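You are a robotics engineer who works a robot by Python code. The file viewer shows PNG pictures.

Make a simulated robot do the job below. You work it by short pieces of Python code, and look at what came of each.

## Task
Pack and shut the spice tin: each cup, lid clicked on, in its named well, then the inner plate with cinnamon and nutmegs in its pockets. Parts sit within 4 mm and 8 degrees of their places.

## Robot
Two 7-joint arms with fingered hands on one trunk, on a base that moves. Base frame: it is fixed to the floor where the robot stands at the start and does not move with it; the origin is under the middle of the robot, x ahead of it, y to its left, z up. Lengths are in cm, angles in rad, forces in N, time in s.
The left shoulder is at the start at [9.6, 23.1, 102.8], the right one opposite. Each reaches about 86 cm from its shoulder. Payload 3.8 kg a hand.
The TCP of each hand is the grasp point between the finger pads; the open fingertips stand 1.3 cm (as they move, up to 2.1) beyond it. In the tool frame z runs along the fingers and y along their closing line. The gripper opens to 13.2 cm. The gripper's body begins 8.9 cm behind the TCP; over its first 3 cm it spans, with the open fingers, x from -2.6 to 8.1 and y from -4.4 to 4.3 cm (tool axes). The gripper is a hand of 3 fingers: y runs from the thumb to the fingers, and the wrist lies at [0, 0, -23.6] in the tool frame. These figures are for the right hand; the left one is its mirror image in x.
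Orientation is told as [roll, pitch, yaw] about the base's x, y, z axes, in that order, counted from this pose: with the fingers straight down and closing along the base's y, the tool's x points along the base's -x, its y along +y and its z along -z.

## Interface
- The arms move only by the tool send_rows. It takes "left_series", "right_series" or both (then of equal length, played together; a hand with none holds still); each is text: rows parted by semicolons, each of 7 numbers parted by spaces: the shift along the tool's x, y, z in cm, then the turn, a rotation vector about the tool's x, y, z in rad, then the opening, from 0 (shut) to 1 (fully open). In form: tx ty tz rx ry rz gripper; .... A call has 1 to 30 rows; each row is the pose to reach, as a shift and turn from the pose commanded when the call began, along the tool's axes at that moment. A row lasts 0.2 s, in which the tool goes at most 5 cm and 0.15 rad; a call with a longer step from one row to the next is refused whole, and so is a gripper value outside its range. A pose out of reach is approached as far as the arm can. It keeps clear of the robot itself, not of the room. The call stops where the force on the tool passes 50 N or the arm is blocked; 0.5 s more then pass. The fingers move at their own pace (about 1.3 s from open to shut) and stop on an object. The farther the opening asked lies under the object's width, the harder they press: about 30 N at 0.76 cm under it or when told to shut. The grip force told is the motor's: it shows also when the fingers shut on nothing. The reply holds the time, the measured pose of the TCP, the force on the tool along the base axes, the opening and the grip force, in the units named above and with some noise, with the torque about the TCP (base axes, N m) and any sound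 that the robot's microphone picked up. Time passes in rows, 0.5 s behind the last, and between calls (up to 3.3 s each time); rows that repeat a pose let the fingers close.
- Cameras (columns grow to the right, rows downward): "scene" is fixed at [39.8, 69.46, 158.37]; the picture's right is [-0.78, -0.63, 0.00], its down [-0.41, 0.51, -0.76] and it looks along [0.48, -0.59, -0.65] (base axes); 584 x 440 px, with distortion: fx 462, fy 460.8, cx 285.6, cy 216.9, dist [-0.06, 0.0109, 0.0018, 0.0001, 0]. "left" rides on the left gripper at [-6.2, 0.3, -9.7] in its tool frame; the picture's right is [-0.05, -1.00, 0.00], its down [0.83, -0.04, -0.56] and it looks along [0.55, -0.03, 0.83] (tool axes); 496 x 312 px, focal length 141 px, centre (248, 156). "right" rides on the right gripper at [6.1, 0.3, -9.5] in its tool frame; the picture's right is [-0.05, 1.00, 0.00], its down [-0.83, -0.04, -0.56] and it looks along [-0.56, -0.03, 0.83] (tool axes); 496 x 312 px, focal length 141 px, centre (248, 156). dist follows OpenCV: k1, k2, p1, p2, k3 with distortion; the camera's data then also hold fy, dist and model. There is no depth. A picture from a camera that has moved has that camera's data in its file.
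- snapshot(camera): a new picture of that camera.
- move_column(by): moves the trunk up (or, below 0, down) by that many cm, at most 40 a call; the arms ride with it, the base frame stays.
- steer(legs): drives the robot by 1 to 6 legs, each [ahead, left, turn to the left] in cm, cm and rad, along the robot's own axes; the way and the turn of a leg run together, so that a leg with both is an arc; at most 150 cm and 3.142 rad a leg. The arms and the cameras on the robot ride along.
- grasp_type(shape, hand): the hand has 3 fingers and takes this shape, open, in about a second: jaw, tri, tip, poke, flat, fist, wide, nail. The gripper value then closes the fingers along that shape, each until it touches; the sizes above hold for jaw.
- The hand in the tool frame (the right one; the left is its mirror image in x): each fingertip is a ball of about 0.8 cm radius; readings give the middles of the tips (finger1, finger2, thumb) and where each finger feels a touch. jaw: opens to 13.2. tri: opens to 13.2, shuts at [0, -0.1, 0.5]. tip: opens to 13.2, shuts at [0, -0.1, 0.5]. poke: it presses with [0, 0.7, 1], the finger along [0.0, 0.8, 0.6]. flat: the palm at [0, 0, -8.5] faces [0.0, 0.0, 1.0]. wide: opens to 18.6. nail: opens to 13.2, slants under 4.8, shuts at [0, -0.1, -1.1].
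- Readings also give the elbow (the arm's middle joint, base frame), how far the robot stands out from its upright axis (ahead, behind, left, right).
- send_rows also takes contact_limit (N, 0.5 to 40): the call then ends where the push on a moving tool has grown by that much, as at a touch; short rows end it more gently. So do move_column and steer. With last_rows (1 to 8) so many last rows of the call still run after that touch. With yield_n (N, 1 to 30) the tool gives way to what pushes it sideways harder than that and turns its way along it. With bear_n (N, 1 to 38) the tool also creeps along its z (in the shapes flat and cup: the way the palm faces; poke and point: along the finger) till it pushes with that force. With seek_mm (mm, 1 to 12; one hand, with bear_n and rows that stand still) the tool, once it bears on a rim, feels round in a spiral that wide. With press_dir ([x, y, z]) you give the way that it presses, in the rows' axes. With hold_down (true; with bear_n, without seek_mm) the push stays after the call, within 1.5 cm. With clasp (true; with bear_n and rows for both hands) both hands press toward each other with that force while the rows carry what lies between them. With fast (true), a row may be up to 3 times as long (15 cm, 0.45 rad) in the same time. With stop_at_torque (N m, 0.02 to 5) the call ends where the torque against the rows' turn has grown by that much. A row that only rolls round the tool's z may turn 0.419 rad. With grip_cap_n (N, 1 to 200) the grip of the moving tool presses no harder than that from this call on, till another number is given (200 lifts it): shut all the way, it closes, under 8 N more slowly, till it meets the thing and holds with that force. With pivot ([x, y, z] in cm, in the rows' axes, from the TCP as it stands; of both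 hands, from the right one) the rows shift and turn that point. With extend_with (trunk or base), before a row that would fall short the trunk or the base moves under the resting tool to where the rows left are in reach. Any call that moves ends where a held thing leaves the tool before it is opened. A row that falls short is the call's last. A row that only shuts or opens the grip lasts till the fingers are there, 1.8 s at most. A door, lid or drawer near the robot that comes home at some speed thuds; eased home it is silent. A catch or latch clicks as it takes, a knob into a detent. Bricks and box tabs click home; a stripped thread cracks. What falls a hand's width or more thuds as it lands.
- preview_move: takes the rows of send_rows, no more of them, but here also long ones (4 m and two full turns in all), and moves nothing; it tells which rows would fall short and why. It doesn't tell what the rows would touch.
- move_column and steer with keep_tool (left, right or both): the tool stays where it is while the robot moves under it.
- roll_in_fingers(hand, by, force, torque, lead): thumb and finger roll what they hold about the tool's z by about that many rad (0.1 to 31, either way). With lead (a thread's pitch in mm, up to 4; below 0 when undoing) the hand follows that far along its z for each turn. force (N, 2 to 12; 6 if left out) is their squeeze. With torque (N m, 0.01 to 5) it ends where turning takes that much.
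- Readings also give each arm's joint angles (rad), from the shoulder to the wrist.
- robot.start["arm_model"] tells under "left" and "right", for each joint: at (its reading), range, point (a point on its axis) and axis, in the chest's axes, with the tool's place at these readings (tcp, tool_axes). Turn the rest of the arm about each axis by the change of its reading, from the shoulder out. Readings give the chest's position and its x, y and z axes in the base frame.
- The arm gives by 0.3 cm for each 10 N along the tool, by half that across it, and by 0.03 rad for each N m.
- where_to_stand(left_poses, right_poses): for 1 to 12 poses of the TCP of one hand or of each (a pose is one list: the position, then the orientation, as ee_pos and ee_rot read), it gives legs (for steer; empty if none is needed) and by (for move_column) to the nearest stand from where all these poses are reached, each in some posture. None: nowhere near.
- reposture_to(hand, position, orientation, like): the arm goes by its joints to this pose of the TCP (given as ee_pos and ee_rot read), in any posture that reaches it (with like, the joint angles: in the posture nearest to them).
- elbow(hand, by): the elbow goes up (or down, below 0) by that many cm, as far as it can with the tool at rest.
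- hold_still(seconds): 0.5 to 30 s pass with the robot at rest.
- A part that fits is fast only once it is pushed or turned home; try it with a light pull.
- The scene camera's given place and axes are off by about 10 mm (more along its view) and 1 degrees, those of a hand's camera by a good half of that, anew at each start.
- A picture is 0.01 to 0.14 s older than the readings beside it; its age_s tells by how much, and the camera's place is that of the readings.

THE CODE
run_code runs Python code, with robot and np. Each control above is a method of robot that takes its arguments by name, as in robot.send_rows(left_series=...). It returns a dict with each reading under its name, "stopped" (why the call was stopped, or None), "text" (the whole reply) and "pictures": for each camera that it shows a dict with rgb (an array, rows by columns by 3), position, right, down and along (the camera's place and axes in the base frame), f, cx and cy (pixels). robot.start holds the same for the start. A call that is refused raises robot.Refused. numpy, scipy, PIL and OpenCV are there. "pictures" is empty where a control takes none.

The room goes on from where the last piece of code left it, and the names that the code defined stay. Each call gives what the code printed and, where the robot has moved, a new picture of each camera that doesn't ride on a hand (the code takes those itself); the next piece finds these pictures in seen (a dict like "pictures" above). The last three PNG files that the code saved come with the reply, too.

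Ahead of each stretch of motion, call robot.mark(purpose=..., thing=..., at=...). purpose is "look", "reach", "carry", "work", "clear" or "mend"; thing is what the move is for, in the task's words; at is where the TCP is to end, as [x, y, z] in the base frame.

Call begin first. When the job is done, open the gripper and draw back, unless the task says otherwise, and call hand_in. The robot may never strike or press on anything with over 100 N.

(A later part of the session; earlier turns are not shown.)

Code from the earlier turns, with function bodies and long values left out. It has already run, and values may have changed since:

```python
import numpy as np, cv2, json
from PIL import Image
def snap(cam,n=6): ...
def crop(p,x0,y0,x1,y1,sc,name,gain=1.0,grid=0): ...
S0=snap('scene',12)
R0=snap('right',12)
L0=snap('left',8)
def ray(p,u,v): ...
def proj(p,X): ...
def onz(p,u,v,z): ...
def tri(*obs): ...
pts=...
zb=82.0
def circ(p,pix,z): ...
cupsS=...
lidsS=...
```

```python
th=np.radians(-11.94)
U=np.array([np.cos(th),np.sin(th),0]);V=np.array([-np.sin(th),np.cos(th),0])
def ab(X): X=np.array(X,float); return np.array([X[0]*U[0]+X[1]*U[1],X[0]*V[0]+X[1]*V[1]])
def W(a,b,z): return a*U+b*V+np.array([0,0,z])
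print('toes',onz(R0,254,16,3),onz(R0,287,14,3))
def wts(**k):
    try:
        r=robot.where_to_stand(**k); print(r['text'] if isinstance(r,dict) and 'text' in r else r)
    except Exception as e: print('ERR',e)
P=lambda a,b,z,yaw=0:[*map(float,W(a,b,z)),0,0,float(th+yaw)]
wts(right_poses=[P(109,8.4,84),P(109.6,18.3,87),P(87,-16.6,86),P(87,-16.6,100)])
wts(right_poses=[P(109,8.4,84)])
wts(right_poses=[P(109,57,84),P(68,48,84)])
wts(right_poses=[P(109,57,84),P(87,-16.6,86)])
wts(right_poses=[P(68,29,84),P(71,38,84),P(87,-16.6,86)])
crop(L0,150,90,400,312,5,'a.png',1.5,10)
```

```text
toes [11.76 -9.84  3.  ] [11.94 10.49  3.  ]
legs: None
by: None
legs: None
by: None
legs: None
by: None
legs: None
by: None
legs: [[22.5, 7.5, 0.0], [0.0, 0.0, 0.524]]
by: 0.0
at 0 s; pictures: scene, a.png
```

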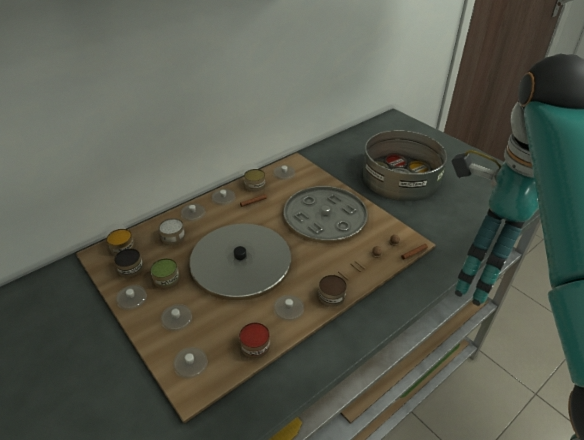

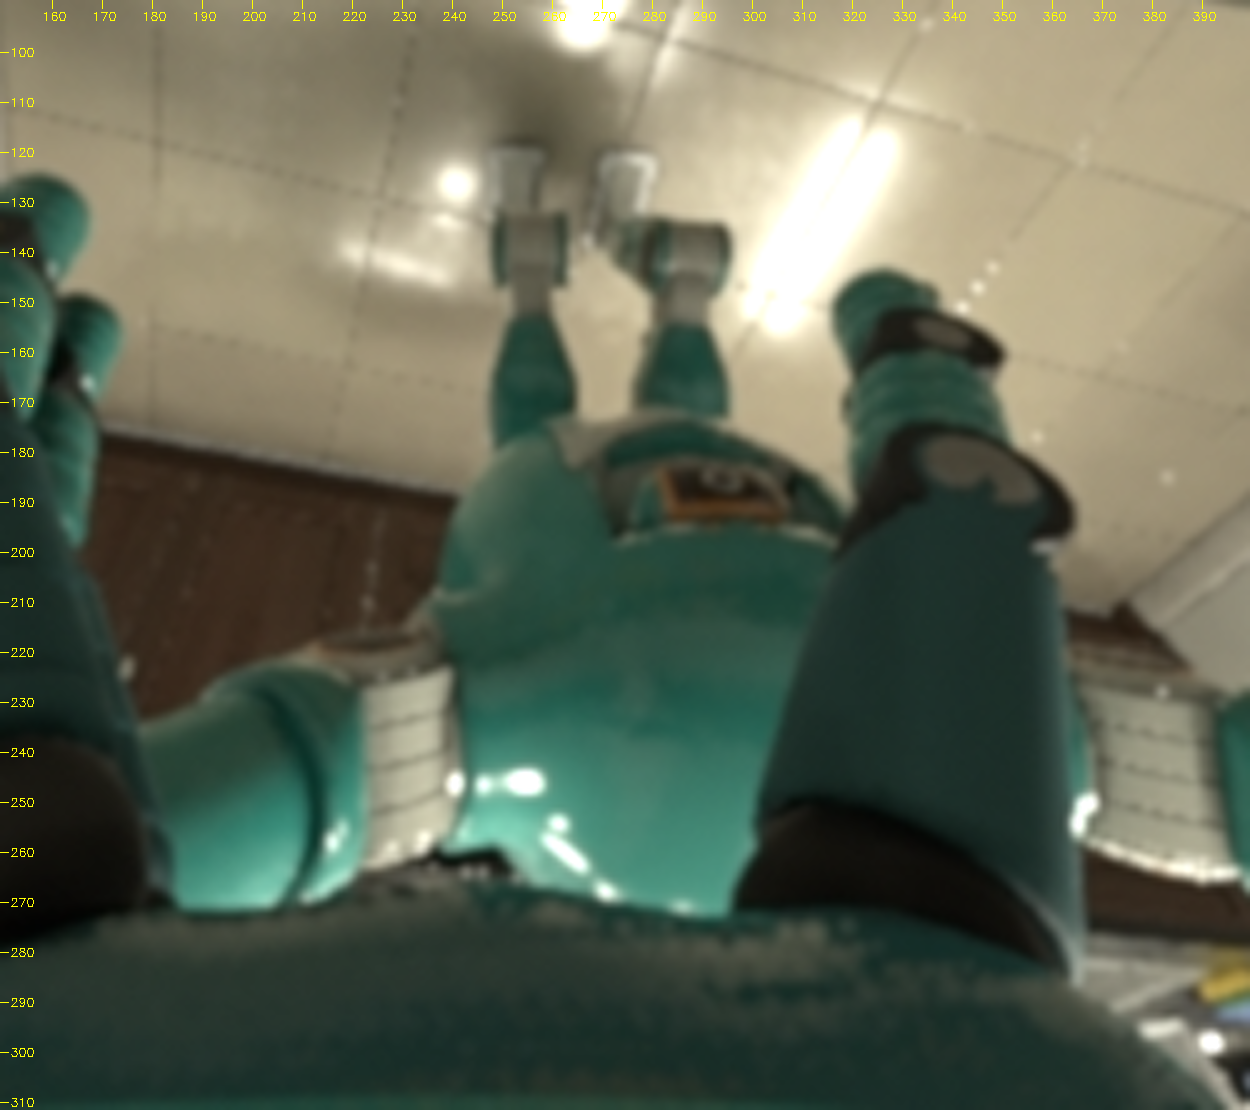

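```python
for a in [70,80,90,95,100,105,110]:
    print('a',a,end=' '); 
    r=robot.where_to_stand(right_poses=[P(a,0,84)]); print(r['legs'],r['by'])
for y in [-80,-90,-100,-110,-120]:
    r=robot.where_to_stand(right_poses=[[0,y,84,0,0,-1.57]]); print(y,r['legs'],r['by'])
for x in [-60,-80,-100]:
    r=robot.where_to_stand(right_poses=[[x,0,84,0,0,3.14]]); print(x,r['legs'],r['by'])
```

```text
a 70 [[15.0, 0.0, 0.0]] 0.0
a 80 [[22.5, 0.0, 0.0]] 0.0
a 90 [[22.5, 0.0, 0.0], [0.0, 0.0, 0.262]] 0.0
a 95 [[22.5, 0.0, 0.0], [0.0, 0.0, 0.524]] 0.0
a 100 [[22.5, -15.0, 0.0], [0.0, 0.0, 1.047]] 0.0
a 105 [[22.5, -15.0, 0.0], [0.0, 0.0, 1.047]] 0.0
a 110 None None
-80 [[-7.5, -7.5, 0.0]] 0.0
-90 [[0.0, -22.5, 0.0]] 0.0
-100 [[0.0, -30.0, 0.0]] 0.0
-110 [[-7.5, -37.5, 0.0]] 0.0
-120 [[0.0, -52.5, 0.0]] 0.0
-60 [[-22.5, 7.5, 0.0]] 0.0
-80 [[-37.5, 7.5, 0.0], [0.0, 0.0, -0.262]] 0.0
-100 [[-37.5, 7.5, 0.0], [0.0, 0.0, -1.047]] 0.0
at 0 s; pictures: scene
```

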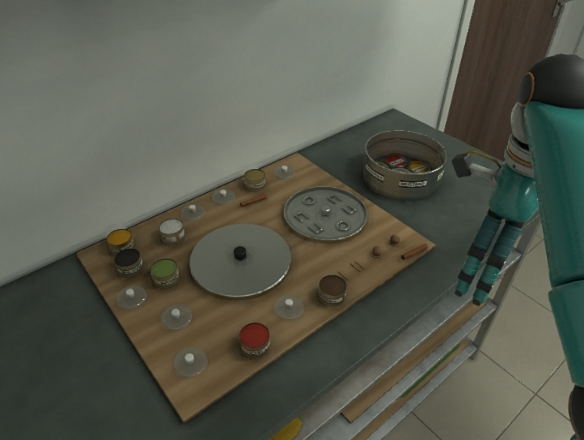

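```python
def ony(p,u,v,y):
    o,d=ray(p,u,v); return o+d*(y-o[1])/d[1]
print('toeL',tri((L0,253,119.5),(R0,287,14.5)),'toeR',tri((L0,275,120.5),(R0,254,16.5)))
print('kneeR',ony(L0,287,140,-10),'kneeL',ony(L0,255,139,10))
print('thighR',ony(L0,286,170,-10))
print('plate',ony(L0,294,188,0),ony(L0,287,173,0),ony(L0,296,197,0))
crop(R0,220,0,340,40,10,'a.png',1.5,10)
Image.fromarray(np.clip(L0['rgb']*1.6,0,255).astype(np.uint8)[::-1,::-1]).resize((1488,936),Image.BICUBIC).save('b.png')
```

```text
toeL (array([10.94, 11.34,  2.24]), [1.22, 1.22]) toeR (array([ 9.95, -8.95, -1.32]), [1.38, 1.38])
kneeR [  9.34 -10.    38.1 ] kneeL [-0.88 10.   18.59]
thighR [ -7.09 -10.    49.87]
plate [14.74  0.   87.24] [13.42  0.   77.41] [13.83  0.   90.57]
at 0 s; pictures: a.png, b.png
```

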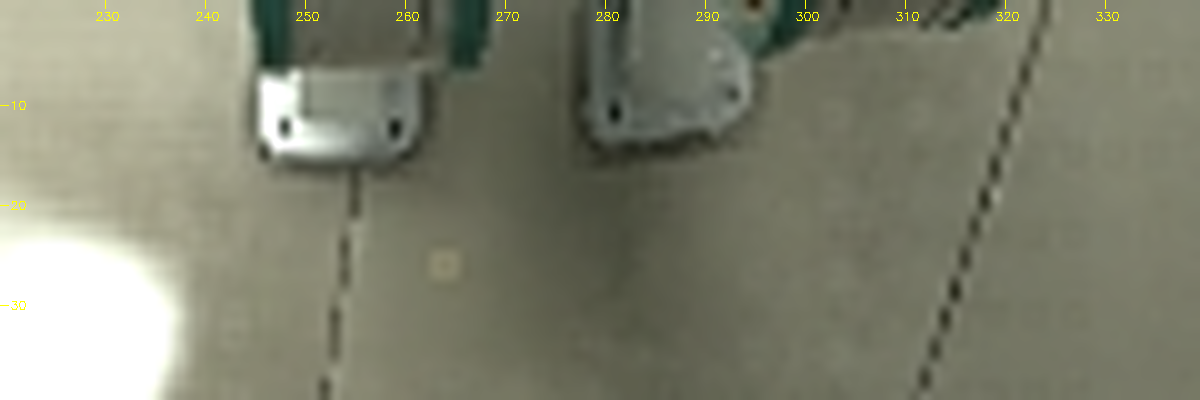

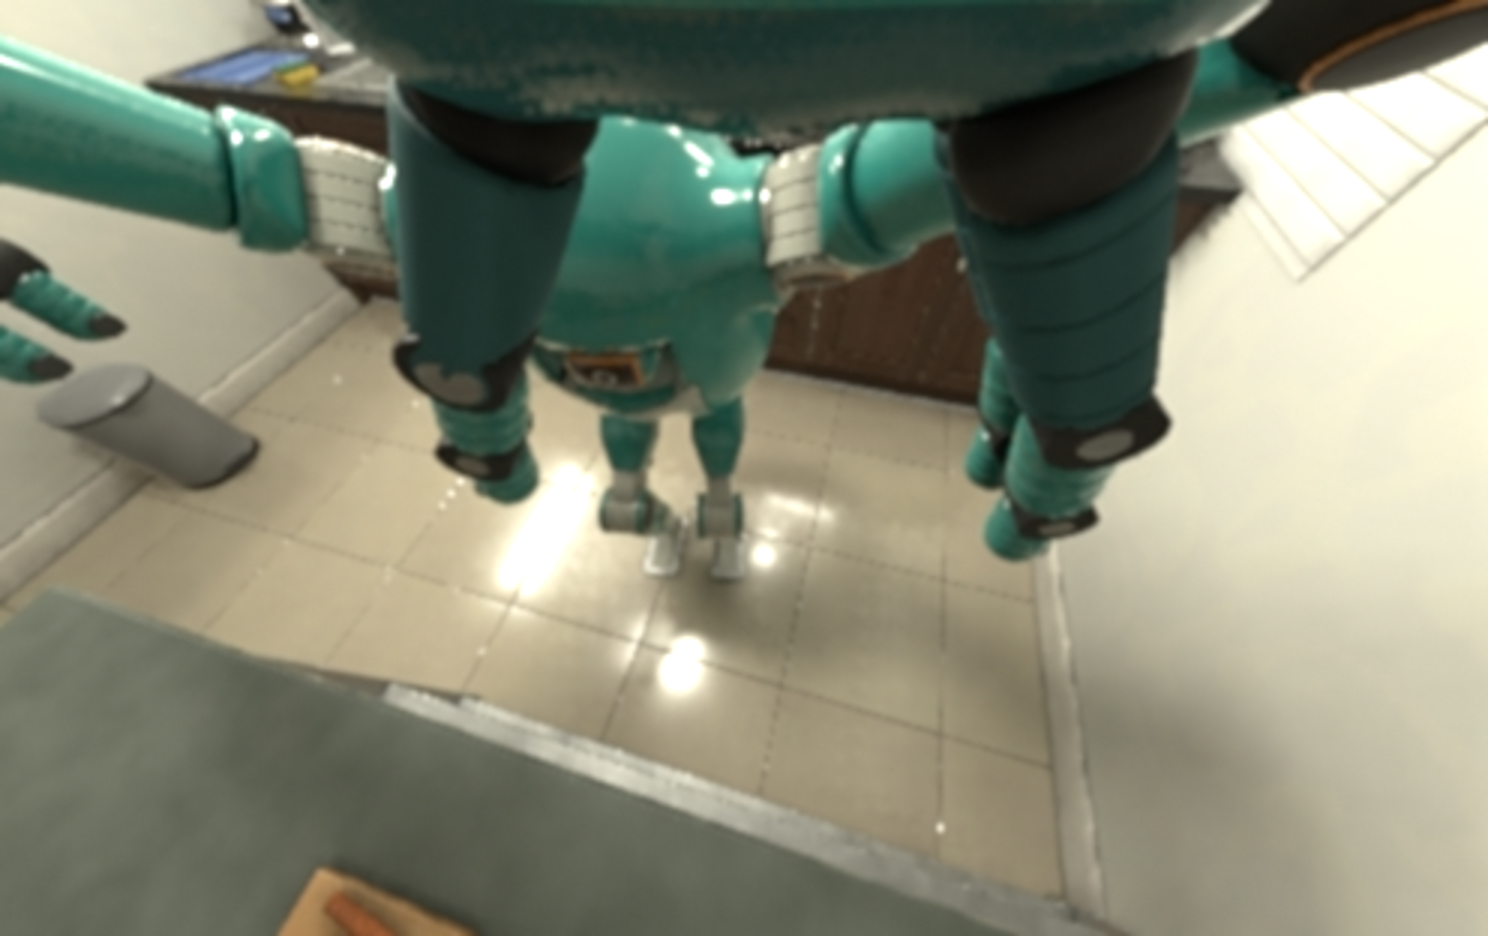

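```python
import time
t0=time.time()
for b in [-15,8,20,35,57]:
  for a in [100,104,107,110]:
    r=robot.where_to_stand(right_poses=[P(a,b,84,0.6)])
    if r['legs'] is None: print(a,b,None); continue
    L=np.array(r['legs']); print(a,b,r['legs'],r['by'],'stand ab',ab([L[0,0],L[0,1],0]), 'head',np.degrees(L[:,2].sum()-th).round())
print(time.time()-t0)
```

```text
100 -15 [[22.5, -15.0, 0.0], [0.0, 0.0, 1.047]] 0.0 stand ab [ 25.12 -10.02] head 72.0
104 -15 [[22.5, -15.0, 0.0], [0.0, 0.0, 1.047]] 0.0 stand ab [ 25.12 -10.02] head 72.0
107 -15 [[22.5, -15.0, 0.0], [0.0, 0.0, 1.047]] 0.0 stand ab [ 25.12 -10.02] head 72.0
110 -15 [[60.0, -90.0, 0.0], [0.0, 0.0, 1.571]] 0.0 stand ab [ 77.32 -75.64] head 102.0
100 8 [[22.5, -7.5, 0.0], [0.0, 0.0, 1.047]] 0.0 stand ab [23.56 -2.68] head 72.0
104 8 [[22.5, -7.5, 0.0], [0.0, 0.0, 1.047]] 0.0 stand ab [23.56 -2.68] head 72.0
107 8 None
110 8 None
100 20 [[30.0, 22.5, 0.0], [0.0, 0.0, 0.524]] 0.0 stand ab [24.7  28.22] head 42.0
104 20 [[30.0, 22.5, 0.0], [0.0, 0.0, 0.524]] 0.0 stand ab [24.7  28.22] head 42.0
107 20 [[30.0, 22.5, 0.0], [0.0, 0.0, 1.047]] 0.0 stand ab [24.7  28.22] head 72.0
110 20 None
100 35 [[30.0, 22.5, 0.0], [0.0, 0.0, 1.047]] 0.0 stand ab [24.7  28.22] head 72.0
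104 35 [[30.0, 22.5, 0.0], [0.0, 0.0, 1.047]] 0.0 stand ab [24.7  28.22] head 72.0
107 35 [[30.0, 22.5, 0.0], [0.0, 0.0, 1.047]] 0.0 stand ab [24.7  28.22] head 72.0
110 35 None
100 57 [[37.5, 52.5, 0.0], [0.0, 0.0, 1.047]] 0.0 stand ab [25.83 59.12] head 72.0
104 57 [[37.5, 52.5, 0.0], [0.0, 0.0, 1.047]] 0.0 stand ab [25.83 59.12] head 72.0
107 57 [[37.5, 52.5, 0.0], [0.0, 0.0, 1.047]] 0.0 stand ab [25.83 59.12] head 72.0
110 57 None
10.7762930393219
at 0 s; pictures: scene
```

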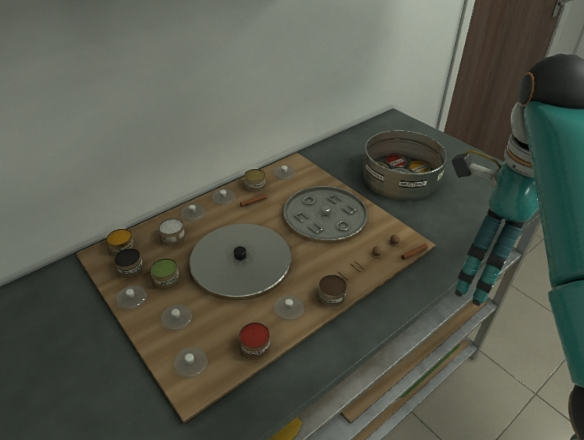

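```python
from scipy.spatial.transform import Rotation as Rot
from scipy.optimize import least_squares
AM=robot.start['arm_model']
R_DOWN=np.array([[-1,0,0],[0,1,0],[0,0,-1.]])
def rpy2R(r): return Rot.from_euler('xyz',r).as_matrix()@R_DOWN
def R2rpy(R): return Rot.from_matrix(R@R_DOWN.T).as_euler('xyz')
def rod(ax,a):
    K=np.array([[0,-ax[2],ax[1]],[ax[2],0,-ax[0]],[-ax[1],ax[0],0]]); return np.eye(3)+np.sin(a)*K+(1-np.cos(a))*K@K
def fk(q,side='right',full=False):
    m=AM[side]; R=np.eye(3); t=np.zeros(3); P_=[];A_=[]
    for i in range(7):
        ax=np.array(m['axis'][i]); ax/=np.linalg.norm(ax); p=np.array(m['point'][i])
        P_.append(R@p+t);A_.append(R@ax)
        Ri=rod(ax,q[i]-m['at'][i]); t=R@(p-Ri@p)+t; R=R@Ri
    pos=R@np.array(m['tcp'])+t; Rt=R@np.array(m['tool_axes']).T
    return (pos,Rt,np.array(P_),np.array(A_)) if full else (pos,Rt)
CH_R=np.array(robot.start['chest axes']).T; CH_p=np.array([5.25,-0.15,100.93])
def chest_at(a,b,head):
    Rz=Rot.from_euler('z',th+head).as_matrix(); return W(a,b,0)+Rz@CH_p, Rz@CH_R
def ik(pos,R,ch,q0,side='right',it=120,marg=0.05):
    cp,cR=ch; p=cR.T@(pos-cp); Rg=cR.T@R; lo,hi=np.array(AM[side]['range']).T; q=np.array(q0,float)
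    for k in range(it):
        x,Rt,P_,A_=fk(q,side,True)
        e=np.r_[(p-x)/30,Rot.from_matrix(Rg@Rt.T).as_rotvec()]
        if np.linalg.norm(e)<3e-4: break
        J=np.vstack([np.cross(A_,x-P_).T/30,A_.T])
        for _ in range(3):
            dq=J.T@np.linalg.solve(J@J.T+2e-3*np.eye(6),e)
            blk=((q<=lo+marg+1e-6)&(dq<0))|((q>=hi-marg-1e-6)&(dq>0))
            if not blk.any(): break
            J[:,blk]=0
        n=np.abs(dq).max()
        if n>0.3: dq*=0.3/n
        q=np.clip(q+dq,lo+marg,hi-marg)
    return q,np.linalg.norm(e[:3])*30,np.linalg.norm(e[3:])
q0=np.array(AM['right']['at'])
items={'lidA':(109,8.4,84),'cumin':(109.6,18.3,87),'lidB':(110.3,28.2,84),'lidC':(110,37.7,84),'salt':(105,46,87),'turm':(109.4,57.4,87),'must':(101.9,58.7,87),'green':(93.9,53.8,87),'lidD':(93.7,62.2,84),'lidF':(72.2,60.3,84),'red':(67.9,48.7,87),'brown':(67.6,28.9,87),'lidG':(70.8,37.9,84),'stick':(64.5,4.5,83),'nut':(69,7,83),'tinR':(87,-23.5,87),'tinF':(94,-16.6,87),'tinHi':(90,-20,99),'plate':(88.3,11.7,84)}
def test(st,keys=None):
    ch=chest_at(*st); sh=ch[0]+ch[1]@np.array(AM['right']['point'][1]); print('stand',st,'shoulder',ab(sh),sh[2].round(1))
    for k,(a,b,z) in items.items():
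        if keys and k not in keys: continue
        d=W(a,b,z)-sh; yaw=np.arctan2(d[1],d[0])
        q,e,er=ik(W(a,b,z),rpy2R([0,0,yaw]),ch,q0)
        el=ch[0]+ch[1]@fk(q,'right',True)[2][3]
        print(' %6s d=%.1f e=%.2f %.3f'%(k,np.linalg.norm(d+[0,0,23.6]),e,er),q,'elb',ab(el),el[2].round())
test((32,26,np.radians(50)))
```

```text
stand (32, 26, np.float64(0.8726646259971648)) shoulder [55.87 18.26] 102.8
   lidA d=54.2 e=0.00 0.000 [ 2.55  2.14 -2.06  1.23  1.72 -1.58 -0.94] elb [80.93 -1.87] 107.0
  cumin d=54.3 e=0.00 0.000 [ 2.44  1.94 -1.94  1.23  1.81 -1.59 -0.95] elb [83.82  3.19] 109.0
   lidB d=55.5 e=0.00 0.000 [ 2.26  1.71 -1.87  1.16  1.91 -1.47 -1.  ] elb [86.6  10.06] 110.0
   lidC d=57.7 e=0.00 0.000 [ 2.19  1.47 -1.76  1.    1.92 -1.5  -1.08] elb [87.95 17.53] 109.0
   salt d=56.9 e=0.00 0.000 [ 2.25  1.35 -1.69  1.06  1.88 -1.57 -1.04] elb [87.57 21.71] 110.0
   turm d=66.8 e=3.52 0.042 [ 2.19  0.78 -1.62  0.11  1.85 -1.66 -1.51] elb [81.59 38.46] 106.0
   must d=61.8 e=0.00 0.000 [ 2.23  0.9  -1.62  0.54  1.86 -1.64 -1.3 ] elb [83.36 35.41] 108.0
  green d=52.6 e=0.01 0.000 [ 2.29  1.25 -1.64  1.34  1.87 -1.54 -0.89] elb [86.89 24.72] 111.0
   lidD d=58.2 e=0.00 0.000 [ 2.23  0.95 -1.62  0.96  1.86 -1.53 -1.09] elb [84.23 33.83] 108.0
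   lidF d=45.3 e=0.00 0.000 [ 2.35  0.98 -1.61  1.72  1.86 -1.41 -0.71] elb [83.71 32.96] 111.0
    red d=33.6 e=0.00 0.000 [ 2.45  1.24 -1.58  2.2   1.93 -1.41 -0.46] elb [85.58 24.85] 114.0
  brown d=17.6 e=3.34 0.076 [-0.6   2.    1.57  2.46  2.11 -1.57 -0.21] elb [83.65  5.36] 111.0
   lidG d=25.1 e=0.72 0.019 [ 2.92  1.53 -2.25  2.46  1.9  -1.21 -0.36] elb [84.27 13.65] 118.0
  stick d=16.7 e=14.26 0.344 [ 1.88  2.52 -1.71  2.46  1.87 -1.43  0.52] elb [70.1  -8.86] 112.0
    nut d=17.7 e=11.31 0.257 [ 2.24  2.52 -1.7   2.46  1.87 -1.72  0.36] elb [71.08 -9.84] 107.0
   tinR d=52.7 e=2.41 0.071 [ 1.3   2.52 -2.19  1.12  2.81 -1.25 -1.36] elb [69.95 -5.16] 118.0
   tinF d=52.2 e=0.80 0.021 [ 1.09  2.52 -1.89  1.3   2.81 -1.14 -1.35] elb [71.31 -2.24] 121.0
  tinHi d=54.9 e=3.36 0.075 [ 1.81  2.52 -1.44  0.72  1.84 -1.96 -1.16] elb [70.01 -8.18] 114.0
  plate d=33.4 e=1.57 0.030 [ 1.86  2.52 -1.49  2.19  1.88 -1.39 -0.43] elb [70.06 -8.55] 113.0
at 0 s; pictures: none, as the robot has not moved
```

```python
print('wall corner',ab(onz(R0,396,241,81.4)),'back wall',ab(onz(R0,197,223.5,81.4)),ab(onz(S0,2,286,81.4)),ab(onz(S0,350,127,81.4)))
print('left wall floor',ab(onz(R0,380,110,0)),ab(onz(R0,440,20,0)),ab(onz(L0,143,15,0)),ab(onz(L0,150,130,0)))
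for k,uv in {'red':(395,160),'yel':(418,166.5)}.items(): print(k,ab(onz(S0,*uv,82)))
for k,uv in {'red':(204.7,198.3),'cumin':(219.5,200.5),'salt':(214.5,190.3),'brown':(228,195),'yel':(199,189.5)}.items(): print(k,ab(onz(R0,*uv,82)))
items.update({'tinHi':(90,-22,98),'tinHi2':(81,-16,98),'tinN':(80,-16.6,87),'lidE':(83.1,57.2,84),'biglid':(88.4,37.8,85),'stick2':(103.8,23,83)})
test((27,27,np.radians(25)))
test((30,30,np.radians(33)))
```

```text
wall corner [112.58  95.25] back wall [112.31 -22.88] [115.56  83.53] [116.41 -25.8 ]
left wall floor [ 54.02 111.12] [ -3.75 111.09] [53.37 99.01] [-28.08 103.56]
red [ 93.37 -21.5 ]
yel [ 86.87 -24.17]
red [ 90.48 -18.41]
cumin [ 90.95 -11.81]
salt [ 84.63 -14.22]
brown [86.68 -8.3 ]
yel [ 85.16 -20.73]
stand (27, 27, np.float64(0.4363323129985824)) shoulder [45.37  9.9 ] 102.8
   lidA d=63.8 e=1.63 0.033 [ 2.11  1.09 -1.69  0.34  1.93 -1.6  -1.41] elb [77.99  6.94] 105.0
  cumin d=65.2 e=2.29 0.026 [ 2.18  0.83 -1.62  0.1   1.85 -1.68 -1.52] elb [77.59 15.52] 106.0
   lidB d=67.6 e=4.23 0.047 [ 2.16  0.69 -1.62  0.11  1.87 -1.61 -1.51] elb [76.67 19.89] 104.0
   lidC d=70.5 e=6.68 0.064 [ 2.19  0.55 -1.59  0.08  1.86 -1.59 -1.52] elb [74.93 24.21] 104.0
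   salt d=70.1 e=6.39 0.064 [ 2.27  0.42 -1.58  0.08  1.85 -1.63 -1.52] elb [72.51 28.05] 106.0
   turm d=80.1 e=14.89 0.136 [ 2.27  0.33 -1.57  0.08  1.89 -1.55 -1.52] elb [70.81 30.46] 105.0
   must d=75.1 e=10.60 0.101 [ 2.3   0.26 -1.57  0.08  1.88 -1.59 -1.52] elb [69.14 32.26] 105.0
  green d=65.9 e=2.93 0.031 [ 2.32  0.24 -1.58  0.08  1.87 -1.67 -1.52] elb [68.53 32.78] 106.0
   lidD d=71.4 e=7.53 0.072 [ 2.29  0.14 -1.58  0.08  1.89 -1.58 -1.52] elb [66.55 34.82] 104.0
   lidF d=57.3 e=0.00 0.000 [ 2.39  0.34 -1.57  1.02  1.9  -1.5  -1.06] elb [69.93 30.51] 109.0
    red d=45.5 e=0.00 0.000 [ 2.45  0.73 -1.55  1.7   1.93 -1.43 -0.73] elb [74.48 19.68] 114.0
  brown d=30.3 e=0.00 0.000 [ 2.47  1.35 -1.58  2.33  1.94 -1.41 -0.39] elb [74.08 -0.07] 114.0
   lidG d=38.1 e=0.00 0.000 [ 2.39  1.06 -1.61  2.03  1.86 -1.37 -0.55] elb [76.39  8.97] 113.0
  stick d=20.2 e=3.82 0.097 [ 2.92  2.44 -2.11  2.46  1.77 -1.87 -0.19] elb [ 54.29 -20.94] 99.0
    nut d=24.1 e=1.36 0.035 [ 2.92  2.27 -2.19  2.46  1.73 -1.71 -0.23] elb [ 58.13 -19.84] 102.0
   tinR d=53.9 e=0.00 0.000 [ 2.62  2.22 -1.95  1.25  1.61 -1.74 -0.92] elb [ 57.73 -19.89] 106.0
   tinF d=55.9 e=0.00 0.000 [ 2.65  1.95 -2.17  1.11  1.8  -1.6  -1.  ] elb [ 64.14 -15.74] 109.0
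  tinHi d=58.0 e=0.00 0.000 [ 2.05  1.98 -1.22  0.94  1.63 -1.95 -1.05] elb [ 62.86 -16.21] 110.0
  plate d=43.2 e=0.00 0.000 [ 2.31  1.73 -1.75  1.82  1.82 -1.45 -0.65] elb [ 69.04 -11.02] 110.0
 tinHi2 d=47.9 e=0.00 0.000 [ 2.17  2.29 -1.3   1.58  1.81 -1.96 -0.68] elb [ 53.9  -20.38] 110.0
   tinN d=44.3 e=0.00 0.000 [ 2.37  2.41 -1.72  1.76  1.71 -1.72 -0.64] elb [ 50.93 -21.76] 106.0
   lidE d=60.7 e=0.01 0.000 [ 2.33  0.36 -1.58  0.69  1.88 -1.56 -1.22] elb [70.87 29.91] 107.0
 biglid d=51.6 e=0.00 0.000 [ 2.3   1.02 -1.61  1.4   1.87 -1.49 -0.87] elb [77.18 10.12] 110.0
 stick2 d=60.0 e=0.00 0.000 [ 2.17  1.06 -1.65  0.79  1.88 -1.53 -1.18] elb [77.86  8.12] 107.0
stand (30, 30, np.float64(0.5759586531581288)) shoulder [50.57 15.62] 102.8
   lidA d=59.1 e=0.01 0.000 [ 2.19  1.58 -1.86  0.88  1.97 -1.49 -1.15] elb [79.74  2.31] 109.0
  cumin d=59.6 e=0.00 0.000 [ 2.22  1.4  -1.74  0.82  1.91 -1.59 -1.16] elb [81.63  7.82] 109.0
   lidB d=61.2 e=0.00 0.000 [ 2.15  1.14 -1.68  0.64  1.9  -1.56 -1.26] elb [83.11 15.76] 107.0
   lidC d=63.6 e=0.68 0.009 [ 2.16  0.83 -1.61  0.29  1.86 -1.62 -1.42] elb [81.83 25.51] 105.0
   salt d=62.8 e=0.09 0.002 [ 2.24  0.65 -1.61  0.19  1.85 -1.69 -1.47] elb [79.08 31.44] 106.0
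   turm d=72.6 e=8.41 0.082 [ 2.25  0.49 -1.58  0.08  1.85 -1.61 -1.52] elb [76.34 35.73] 105.0
   must d=67.5 e=4.17 0.043 [ 2.27  0.41 -1.58  0.08  1.85 -1.66 -1.52] elb [74.59 37.7 ] 106.0
  green d=58.3 e=0.00 0.000 [ 2.31  0.8  -1.59  0.94  1.88 -1.58 -1.09] elb [80.47 27.11] 109.0
   lidD d=63.7 e=0.89 0.012 [ 2.26  0.26 -1.59  0.08  1.85 -1.65 -1.54] elb [71.41 40.87] 104.0
   lidF d=49.9 e=0.00 0.000 [ 2.38  0.67 -1.58  1.49  1.89 -1.43 -0.83] elb [78.08 31.17] 111.0
    red d=38.1 e=0.00 0.000 [ 2.46  0.98 -1.56  2.02  1.93 -1.4  -0.56] elb [80.29 21.76] 115.0
  brown d=22.9 e=2.16 0.053 [ 2.92  1.56 -2.08  2.46  2.04 -1.33 -0.38] elb [76.07  2.3 ] 118.0
   lidG d=30.5 e=0.00 0.000 [ 2.4   1.33 -1.62  2.32  1.85 -1.36 -0.38] elb [80.99 10.31] 113.0
  stick d=18.2 e=7.52 0.179 [ 2.09  2.52 -1.54  2.46  1.93 -1.6   0.04] elb [ 56.42 -15.24] 109.0
    nut d=20.7 e=4.28 0.103 [ 2.26  2.52 -1.65  2.46  1.86 -1.63 -0.15] elb [ 56.97 -15.72] 107.0
   tinR d=54.0 e=0.00 0.000 [ 2.36  2.47 -1.73  1.24  1.61 -1.75 -0.92] elb [ 58.68 -15.52] 105.0
   tinF d=54.6 e=0.00 0.000 [ 2.55  2.29 -1.87  1.2   1.58 -1.75 -0.94] elb [ 64.76 -13.36] 105.0
  tinHi d=57.6 e=0.00 0.000 [ 2.09  2.27 -1.32  0.96  1.62 -1.95 -1.04] elb [ 63.89 -12.69] 110.0
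  plate d=38.2 e=0.00 0.000 [ 2.43  2.12 -1.84  2.03  1.75 -1.54 -0.52] elb [ 68.59 -10.79] 108.0
 tinHi2 d=47.7 e=2.14 0.036 [ 2.03  2.52 -1.29  1.47  1.83 -1.96 -0.71] elb [ 56.16 -14.83] 111.0
   tinN d=44.3 e=4.16 0.077 [ 1.26  2.52 -1.54  1.56  2.37 -1.2  -0.93] elb [58.77 -9.45] 120.0
   lidE d=53.0 e=0.00 0.000 [ 2.32  0.79 -1.6   1.32  1.87 -1.47 -0.91] elb [80.22 27.51] 110.0
 biglid d=44.2 e=0.00 0.000 [ 2.32  1.38 -1.66  1.77  1.86 -1.45 -0.68] elb [81.3   8.86] 111.0
 stick2 d=53.9 e=0.00 0.000 [ 2.22  1.51 -1.75  1.27  1.88 -1.45 -0.94] elb [80.51  4.44] 109.0
at 0 s; pictures: none, as the robot has not moved
```

```python
from scipy.spatial.transform import Slerp
from scipy.ndimage import gaussian_filter1d
ST={'r':robot.start}
def upd(r): ST['r']=r; return r
def pose(side='right',r=None):
    r=r or ST['r']; return np.array(r[side+'_ee_pos'],float),rpy2R(r[side+'_ee_rot'])
def Ryaw(y): return rpy2R([0,0,y])
GRIP={'right':1.0,'left':1.0}
def plan(wps,side='right',v=3.5,w=0.13,blend=2.0,start=None,acc=2.0,tail=0):
    p0,R0_=start if start is not None else pose(side)
    Ps=[p0];Rs=[R0_];Gs=[GRIP[side]];vs=[]
    for wp in wps:
        Ps.append(np.array(wp[0],float));Rs.append(Rs[-1] if wp[1] is None else wp[1]);Gs.append(Gs[-1] if len(wp)<3 or wp[2] is None else wp[2]); vs.append(wp[3] if len(wp)>3 else v)
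    T=[0]
    for i in range(len(wps)):
        ang=np.linalg.norm(Rot.from_matrix(Rs[i].T@Rs[i+1]).as_rotvec())
        T.append(T[-1]+max(np.linalg.norm(Ps[i+1]-Ps[i])/vs[i],ang/w,0.05))
    T=np.array(T); dt=0.02; sig=acc*0.3; pad=2.2*sig
    t=np.arange(-pad,T[-1]+pad+dt,dt); tc=np.clip(t,0,T[-1])
    X=np.stack([np.interp(tc,T,[p[k] for p in Ps]) for k in range(3)],1)
    rv=(Rot.from_matrix(R0_).inv()*Slerp(T,Rot.from_matrix(np.array(Rs)))(tc)).as_rotvec()
    G=np.interp(tc,T,Gs)
    D=np.c_[(X-p0)@R0_,rv,G]; Dend=D[-1].copy()
    D=gaussian_filter1d(D,sig/dt,axis=0,mode='nearest')
    t0=-pad*0.6; t1=T[-1]+pad*0.6
    n=max(1,int(np.ceil(t1-t0))); ts=t0+(t1-t0)*np.arange(1,n+1)/n
    rows=np.stack([np.interp(ts,t,D[:,k]) for k in range(7)],1); rows[-1]=Dend
    if tail: rows=np.vstack([rows]+[Dend]*tail)
    rows[:,6]=np.clip(rows[:,6],0,1)
    return rows
def txt(rows): return '; '.join(' '.join('%.4f'%x for x in r) for r in rows)
def show(r,side='right'):
    p=np.array(r[side+'_ee_pos']); rot=np.array(r[side+'_ee_rot'])
    print('t=%.1f stop=%s pos'%(r['time'],r['stopped']),p,'ab',ab(p),'rot',np.round(rot,3).tolist(),'F',r[side+'_ft_force'],'gap',r[side+'_finger_gap'],'gf',r[side+'_grip_force'])
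    known=('time','left_','right_','trunk travel','robot x','stands out','chest ')
    for l in r['text'].split('\n'):
        if not l.startswith(known) and l.strip(): print('   |',l)
def prev(wps,side='right',**k):
    rows=plan(wps,side,**k); r=robot.preview_move(**{side+'_series':txt(rows[:30])}); print(len(rows),'rows:',r['text']); return r
def send(rows,side='right',quiet=False,**k):
    rows=np.atleast_2d(rows); r=upd(robot.send_rows(**{side+'_series':txt(rows)},**k)); GRIP[side]=float(rows[-1,6])
    if not quiet: show(r,side)
    return r
def go(wps,side='right',opts={},**k):
    rows=plan(wps,side,**k); assert len(rows)<=30,len(rows)
    return send(rows,side,**opts)
prev([([28,40,95],Ryaw(1.0),0.7)],'left')
prev([([28,40,95],Ryaw(1.0),0.7),([10,37,56],Ryaw(1.2),0.3)],'left',v=4.5)
prev([([28,40,95],Ryaw(1.0),0.7),([18,38,66],Ryaw(1.5),0.3)],'left',v=4.5)
```

```text
12 rows: every row is in reach
left fingertips at the last pose, as now bent (base frame): [[22.4, 45.0, 94.6], [21.1, 42.9, 94.6], [34.3, 35.9, 94.7]]
19 rows: left hand would fall short: row 11, 12, 13, 14, 15, 16, 17, 18, 19 (row 11: joint 4 at its end (1 is at the shoulder); short by 4.3 cm and 0.017 rad; another posture of the arm reaches the last pose; with extend_with the robot looks for a place from which the rows are in reach)
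left fingertips at the last pose, as now bent (base frame): [[3.5, 40.7, 55.6], [2.7, 38.5, 55.6], [17.0, 34.2, 55.7]]
17 rows: left hand would fall short: row 11, 12, 13, 14, 15, 16, 17 (row 11: joint 4 at its end (1 is at the shoulder); short by 1.8 cm and 0.035 rad; the last pose is in reach with the trunk moved by 5.0 cm; with extend_with the robot looks for a place from which the rows are in reach)
left fingertips at the last pose, as now bent (base frame): [[10.7, 39.7, 65.6], [10.5, 37.3, 65.6], [25.5, 37.4, 65.7]]
at 0 s; pictures: scene
```

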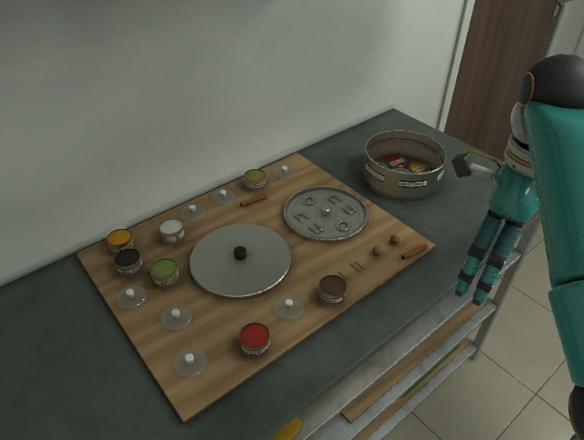

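```python
r=prev([([36,42,88],Ryaw(0.9),0.7),([28,43,64],Ryaw(1.3),0.5),([15,38,46],Ryaw(1.5),0.3)],'left',v=4.5)
r=prev([([36,42,88],Ryaw(0.9),0.7),([28,43,64],Ryaw(1.0),0.5),([15,38,46],Ryaw(1.0),0.3)],'left',v=4.5)
```

```text
21 rows: every row is in reach
left fingertips at the last pose, as now bent (base frame): [[7.7, 39.6, 45.6], [7.5, 37.2, 45.6], [22.5, 37.4, 45.7]]
21 rows: every row is in reach
left fingertips at the last pose, as now bent (base frame): [[9.4, 42.9, 45.6], [8.1, 40.9, 45.6], [21.3, 33.9, 45.7]]
at 0 s; pictures: scene
```

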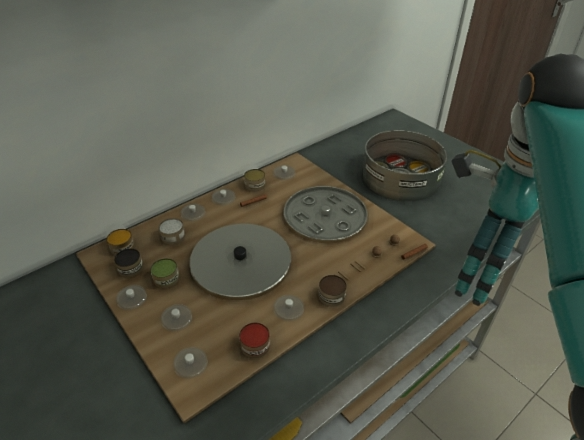

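```python
robot.mark(purpose='clear',thing='idle left arm, out of the way',at=[15,38,46])
r=go([([35,42,90],Ryaw(1.0),0.7)],'left',v=4.5)
L1=snap('left',6); ch1=(r['chest position'],r['chest axes'])
r=go([([28,43,64],Ryaw(1.3),0.5),([15,38,46],Ryaw(1.5),0.3)],'left',v=4.5)
L2=snap('left',6)
print(r['text'])
crop(L1,0,0,496,312,3,'a.png',1.5,20);crop(L2,0,0,496,312,3,'b.png',1.5,20)
```

```text
t=2.5 stop=None pos [34.84 41.78 89.96] ab [25.44 48.08] rot [0.002, 0.001, 0.999] F [-0.4, 0.3, 0.6] gap 9.06 gf 0.1
   | left joints allow a turn about the tool's z of: [2.967, -2.967]
t=5.9 stop=None pos [15.17 38.06 46.37] ab [ 6.97 40.38] rot [-0.005, 0.0, 1.501] F [-0.4, 0.8, 0.3] gap 3.93 gf 0.0
   | left joints allow a turn about the tool's z of: [4.363, -3.491]
time: 5.9
left_ee_pos: [15.17, 38.06, 46.37]
left_ee_rot: [-0.005, 0.0, 1.501]
left_ft_force: [-0.4, 0.8, 0.3]
left_wrist_torque: [-0.01, 0.0, -0.02]
left_finger_gap: 3.93
left_grip_force: 0.0
left_shape: jaw
left_fingertips: [[-1.17, 2.7, 0.52], [1.18, 2.75, 0.44], [-0.06, -2.84, 0.37]]
left_joint angles: [0.463, 1.522, -1.269, 2.194, -2.864, 0.737, 1.398]
left_elbow: [12.45, 55.87, 93.78]
right_ee_pos: [41.29, -14.89, 114.62]
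right_ee_rot: [0.001, 0.0, -0.001]
right_ft_force: [0.2, -0.8, 0.9]
right_wrist_torque: [0.02, -0.01, -0.04]
right_finger_gap: 13.18
right_grip_force: 0.1
right_shape: jaw
right_fingertips: [[1.28, 7.4, 0.53], [-1.25, 7.34, 0.55], [0.0, -7.48, 0.46]]
right_joint angles: [2.885, 1.168, -1.45, 1.566, 2.307, -2.005, -0.4]
right_elbow: [28.99, -38.28, 123.69]
left joints allow a turn about the tool's z of: [4.363, -3.491]
trunk travel left (down, up): [-30.8, 17.4]
robot x, y, heading: [0.23, 0.03, 0.003]
stands out: [46.1, 28.7, 62.9, 44.8]
chest position: [5.32, 0.0, 101.01]
chest axes: [[0.8484, 0.0, -0.5294], [0.0, 1.0, 0.0], [0.5294, 0.0, 0.8484]]
at 6 s; pictures: scene, a.png, b.png
```

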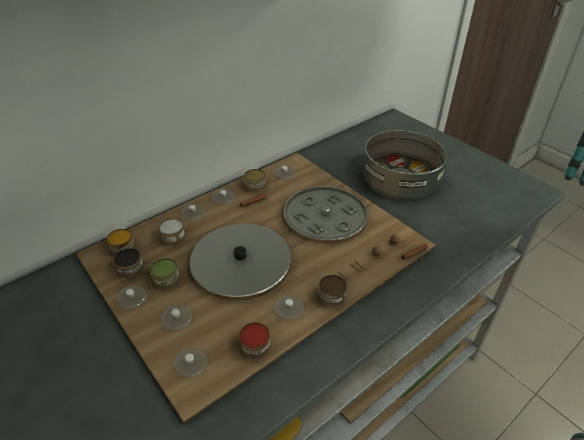

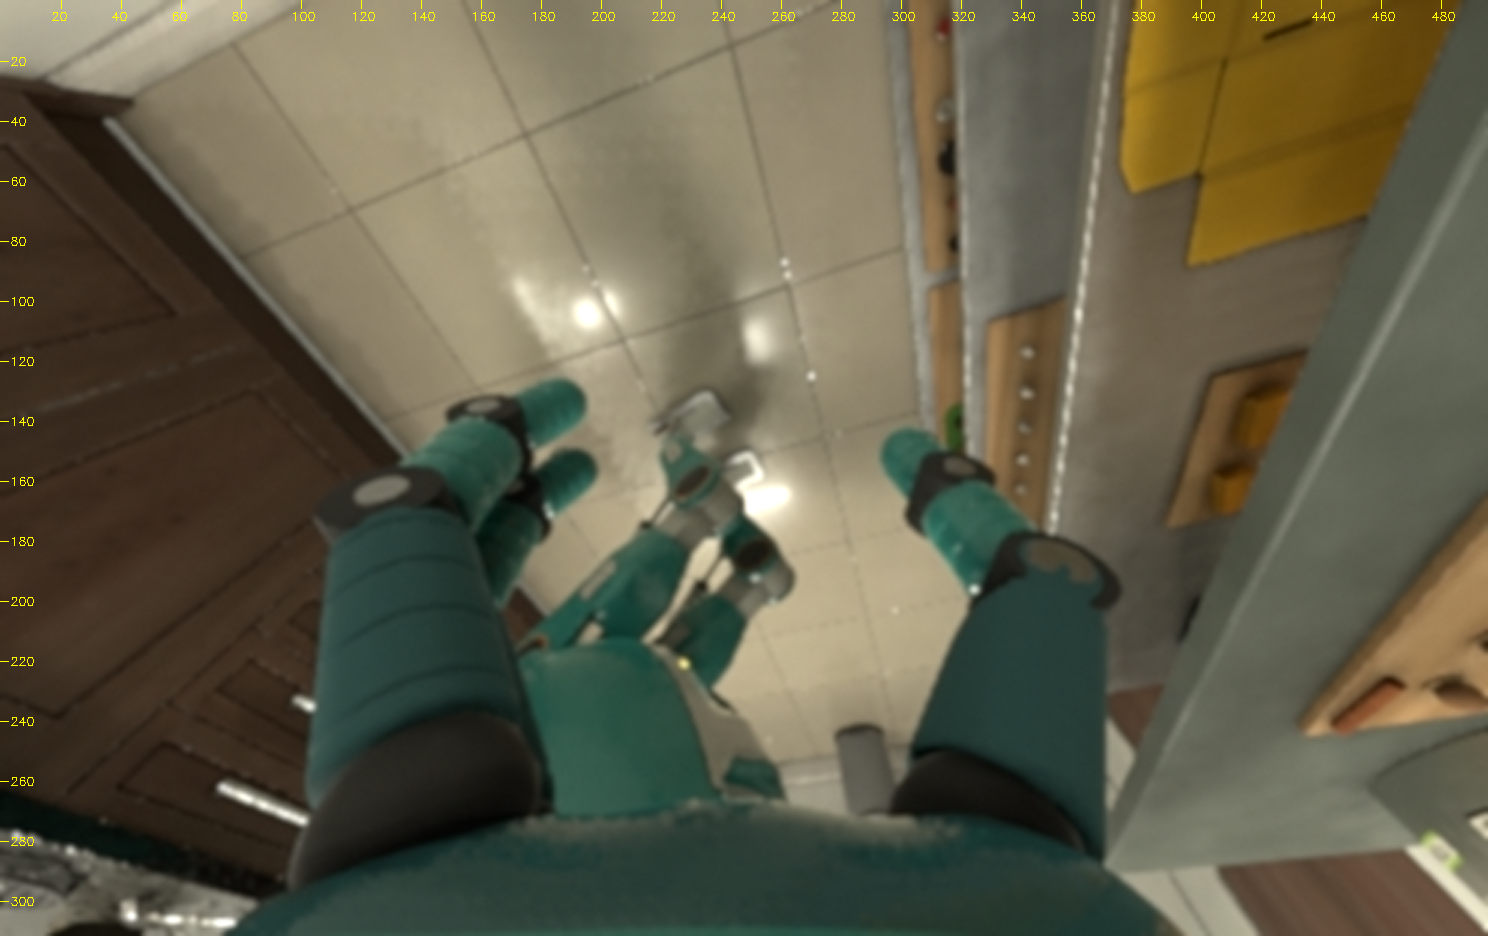

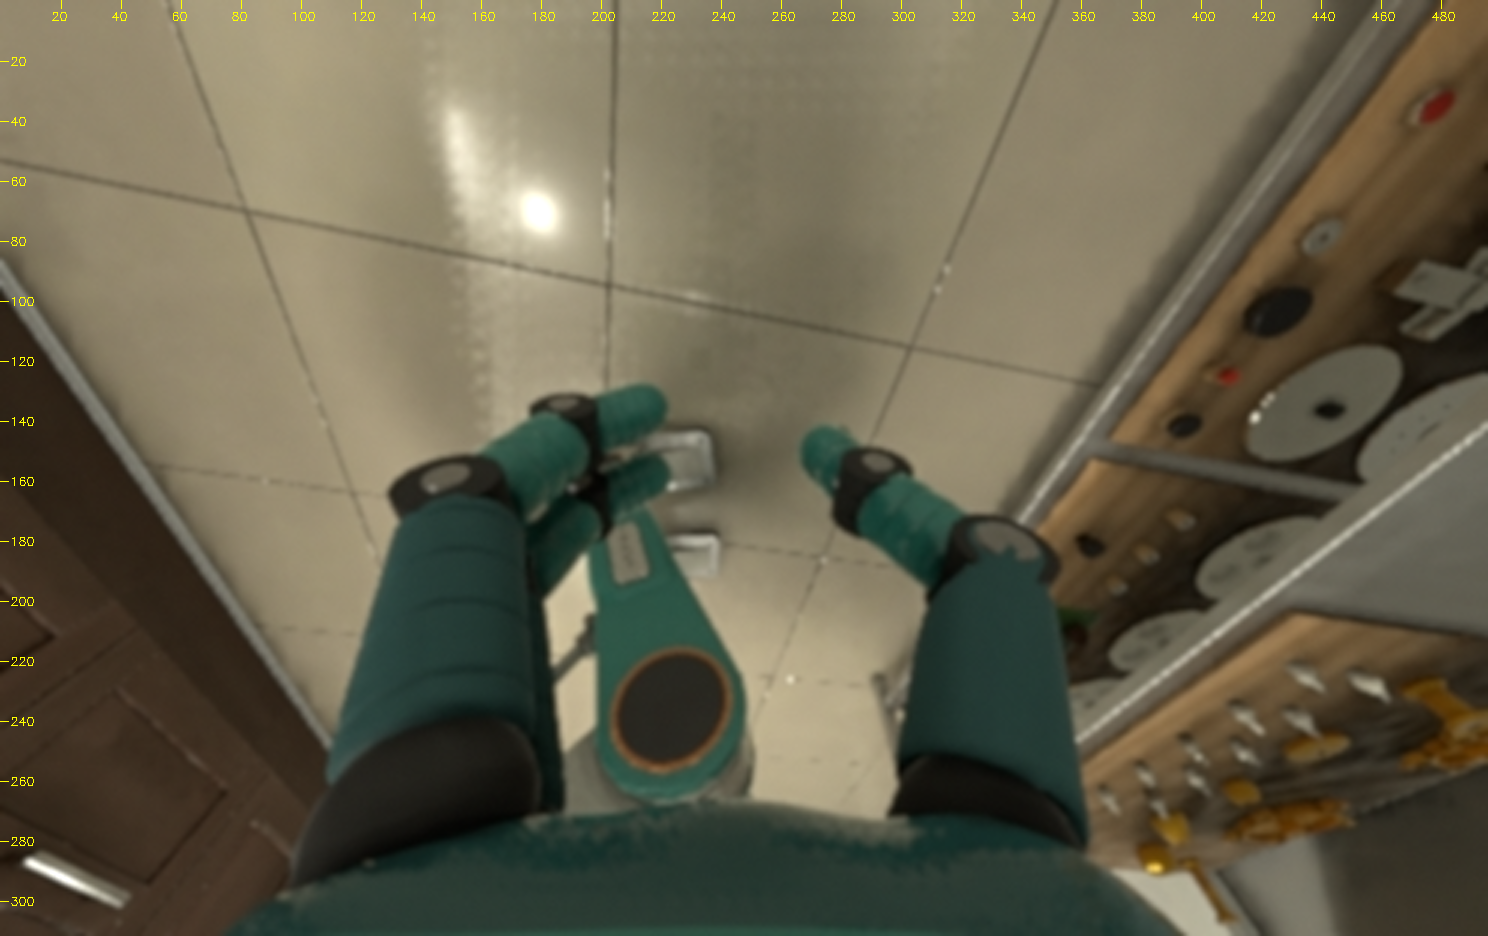

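```python
print('left knee outer',tri((L1,230.5,160.5),(L2,223,236)))
k=tri((L1,230.5,160.5),(L2,223,236))[0]
print('knee front',ony(L2,248,238,k[1]),ony(L2,251,252,10))
for uv in [(260,262),(258,255),(245,238),(225,215)]: print('torso',ony(L1,*uv,0),ony(L1,*uv,-6))
print('torso plate corner',tri((L1,242,256),(L0,282,183)))
print('toes',onz(L2,236,145,2),onz(L2,239,190,2))
print('edge',ab(onz(L1,368,286,81.8)),ab(onz(L1,490,48,81.8)))
print('board corner',tri((S0,435.3,244.7),(R0,258.7,152.3),(L0,389.3,22.5),(L1,433.5,244)))
print('counter corner',tri((S0,563.5,194),(R0,119,102.5),(L0,479,114),(L1,368,289)))
r=prev([([10,34,23],Ryaw(1.5),0.3)],'left',v=4.5)
```

```text
left knee outer (array([ 9.64, 15.47, 41.43]), [0.2, 0.2])
knee front [14.8  15.47 41.77] [15.36 10.   42.02]
torso [15.23 -0.   81.4 ] [12.36 -6.   79.08]
torso [14.65  0.   79.36] [11.71 -6.   76.78]
torso [ 9.59  0.   72.79] [ 6.01 -6.   69.37]
torso [-1.7   0.   59.53] [-6.72 -6.   54.44]
torso plate corner (array([ 9.53,  1.79, 79.36]), [0.11, 0.11])
toes [ 9.67 14.19  2.  ] [  9.52 -13.89   2.  ]
edge [ 50.09 -31.05] [50.86 47.77]
board corner (array([ 61.09, -12.43,  82.04]), [1.17, 0.48, 0.94, 0.65])
counter corner (array([ 42.61, -53.72,  80.77]), [1.96, 0.64, 0.99, 0.65])
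7 rows: every row is in reach
left fingertips at the last pose, as now bent (base frame): [[7.4, 35.4, 22.3], [7.3, 33.0, 22.3], [12.8, 33.8, 22.4]]
at 6 s; pictures: scene
```

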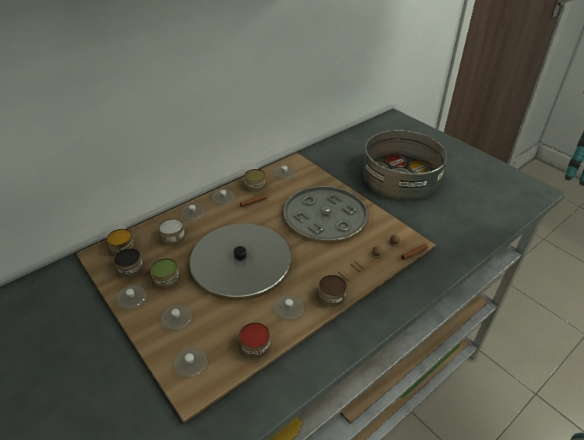

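```python
robot.mark(purpose='clear',thing='idle left arm, out of the way',at=[10,34,23])
r=go([([10,34,23],Ryaw(1.5),0.3)],'left',v=4.5)
print(r['stands out'],r['left_elbow'])
def base(r=None):
    r=r or ST['r']; x,y,h=r['robot x, y, heading']; return np.r_[ab([x,y,0]),np.degrees(h-th)]
def leg_to(a,b,hdeg):
    x,y,h=ST['r']['robot x, y, heading']; d=W(a,b,0)[:2]-[x,y]; t=np.radians(hdeg)+th-h
    d=np.array([[np.cos(h),np.sin(h)],[-np.sin(h),np.cos(h)]])@d
    if abs(t)>1e-3:
        Vm=np.array([[np.sin(t),-(1-np.cos(t))],[1-np.cos(t),np.sin(t)]])/t; d=np.linalg.solve(Vm,d)
    return [float(d[0]),float(d[1]),float(t)]
leg=leg_to(27,27,25); print(leg)
robot.mark(purpose='reach',thing='lid for the brown cup',at=[76,22,114])
r=upd(robot.steer(legs=[leg])); show(r); print(base(),r['chest position'],r['chest axes'],r['stands out'])
R1=snap('right',6); S1=snap('scene',6)
crop(R1,0,0,496,312,3,'a.png',1.4,20)
```

```text
t=7.8 stop=None pos [ 9.95 33.84 22.66] ab [ 2.73 35.17] rot [0.001, 0.005, 1.501] F [-0.4, -1.1, -0.5] gap 4.02 gf 0.0
   | left joints allow a turn about the tool's z of: [3.665, -3.316]
[46.0, 28.8, 49.9, 44.8] [0.91, 42.11, 73.4]
[34.02835371387088, 17.036733187909313, 0.22494000031045944]
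t=10.5 stop=None pos [ 75.36  15.36 114.58] ab [70.55 30.62] rot [0.002, -0.001, 0.226] F [-0.5, -0.1, -0.2] gap 13.18 gf 0.1
[27.17 26.8  24.89] [37.16, 21.87, 100.91] [[0.8263, 0.1891, -0.5306], [-0.2232, 0.9748, -0.0002], [0.5171, 0.1186, 0.8476]] [46.1, 28.7, 49.9, 44.8]
at 10 s; pictures: scene, a.png
```

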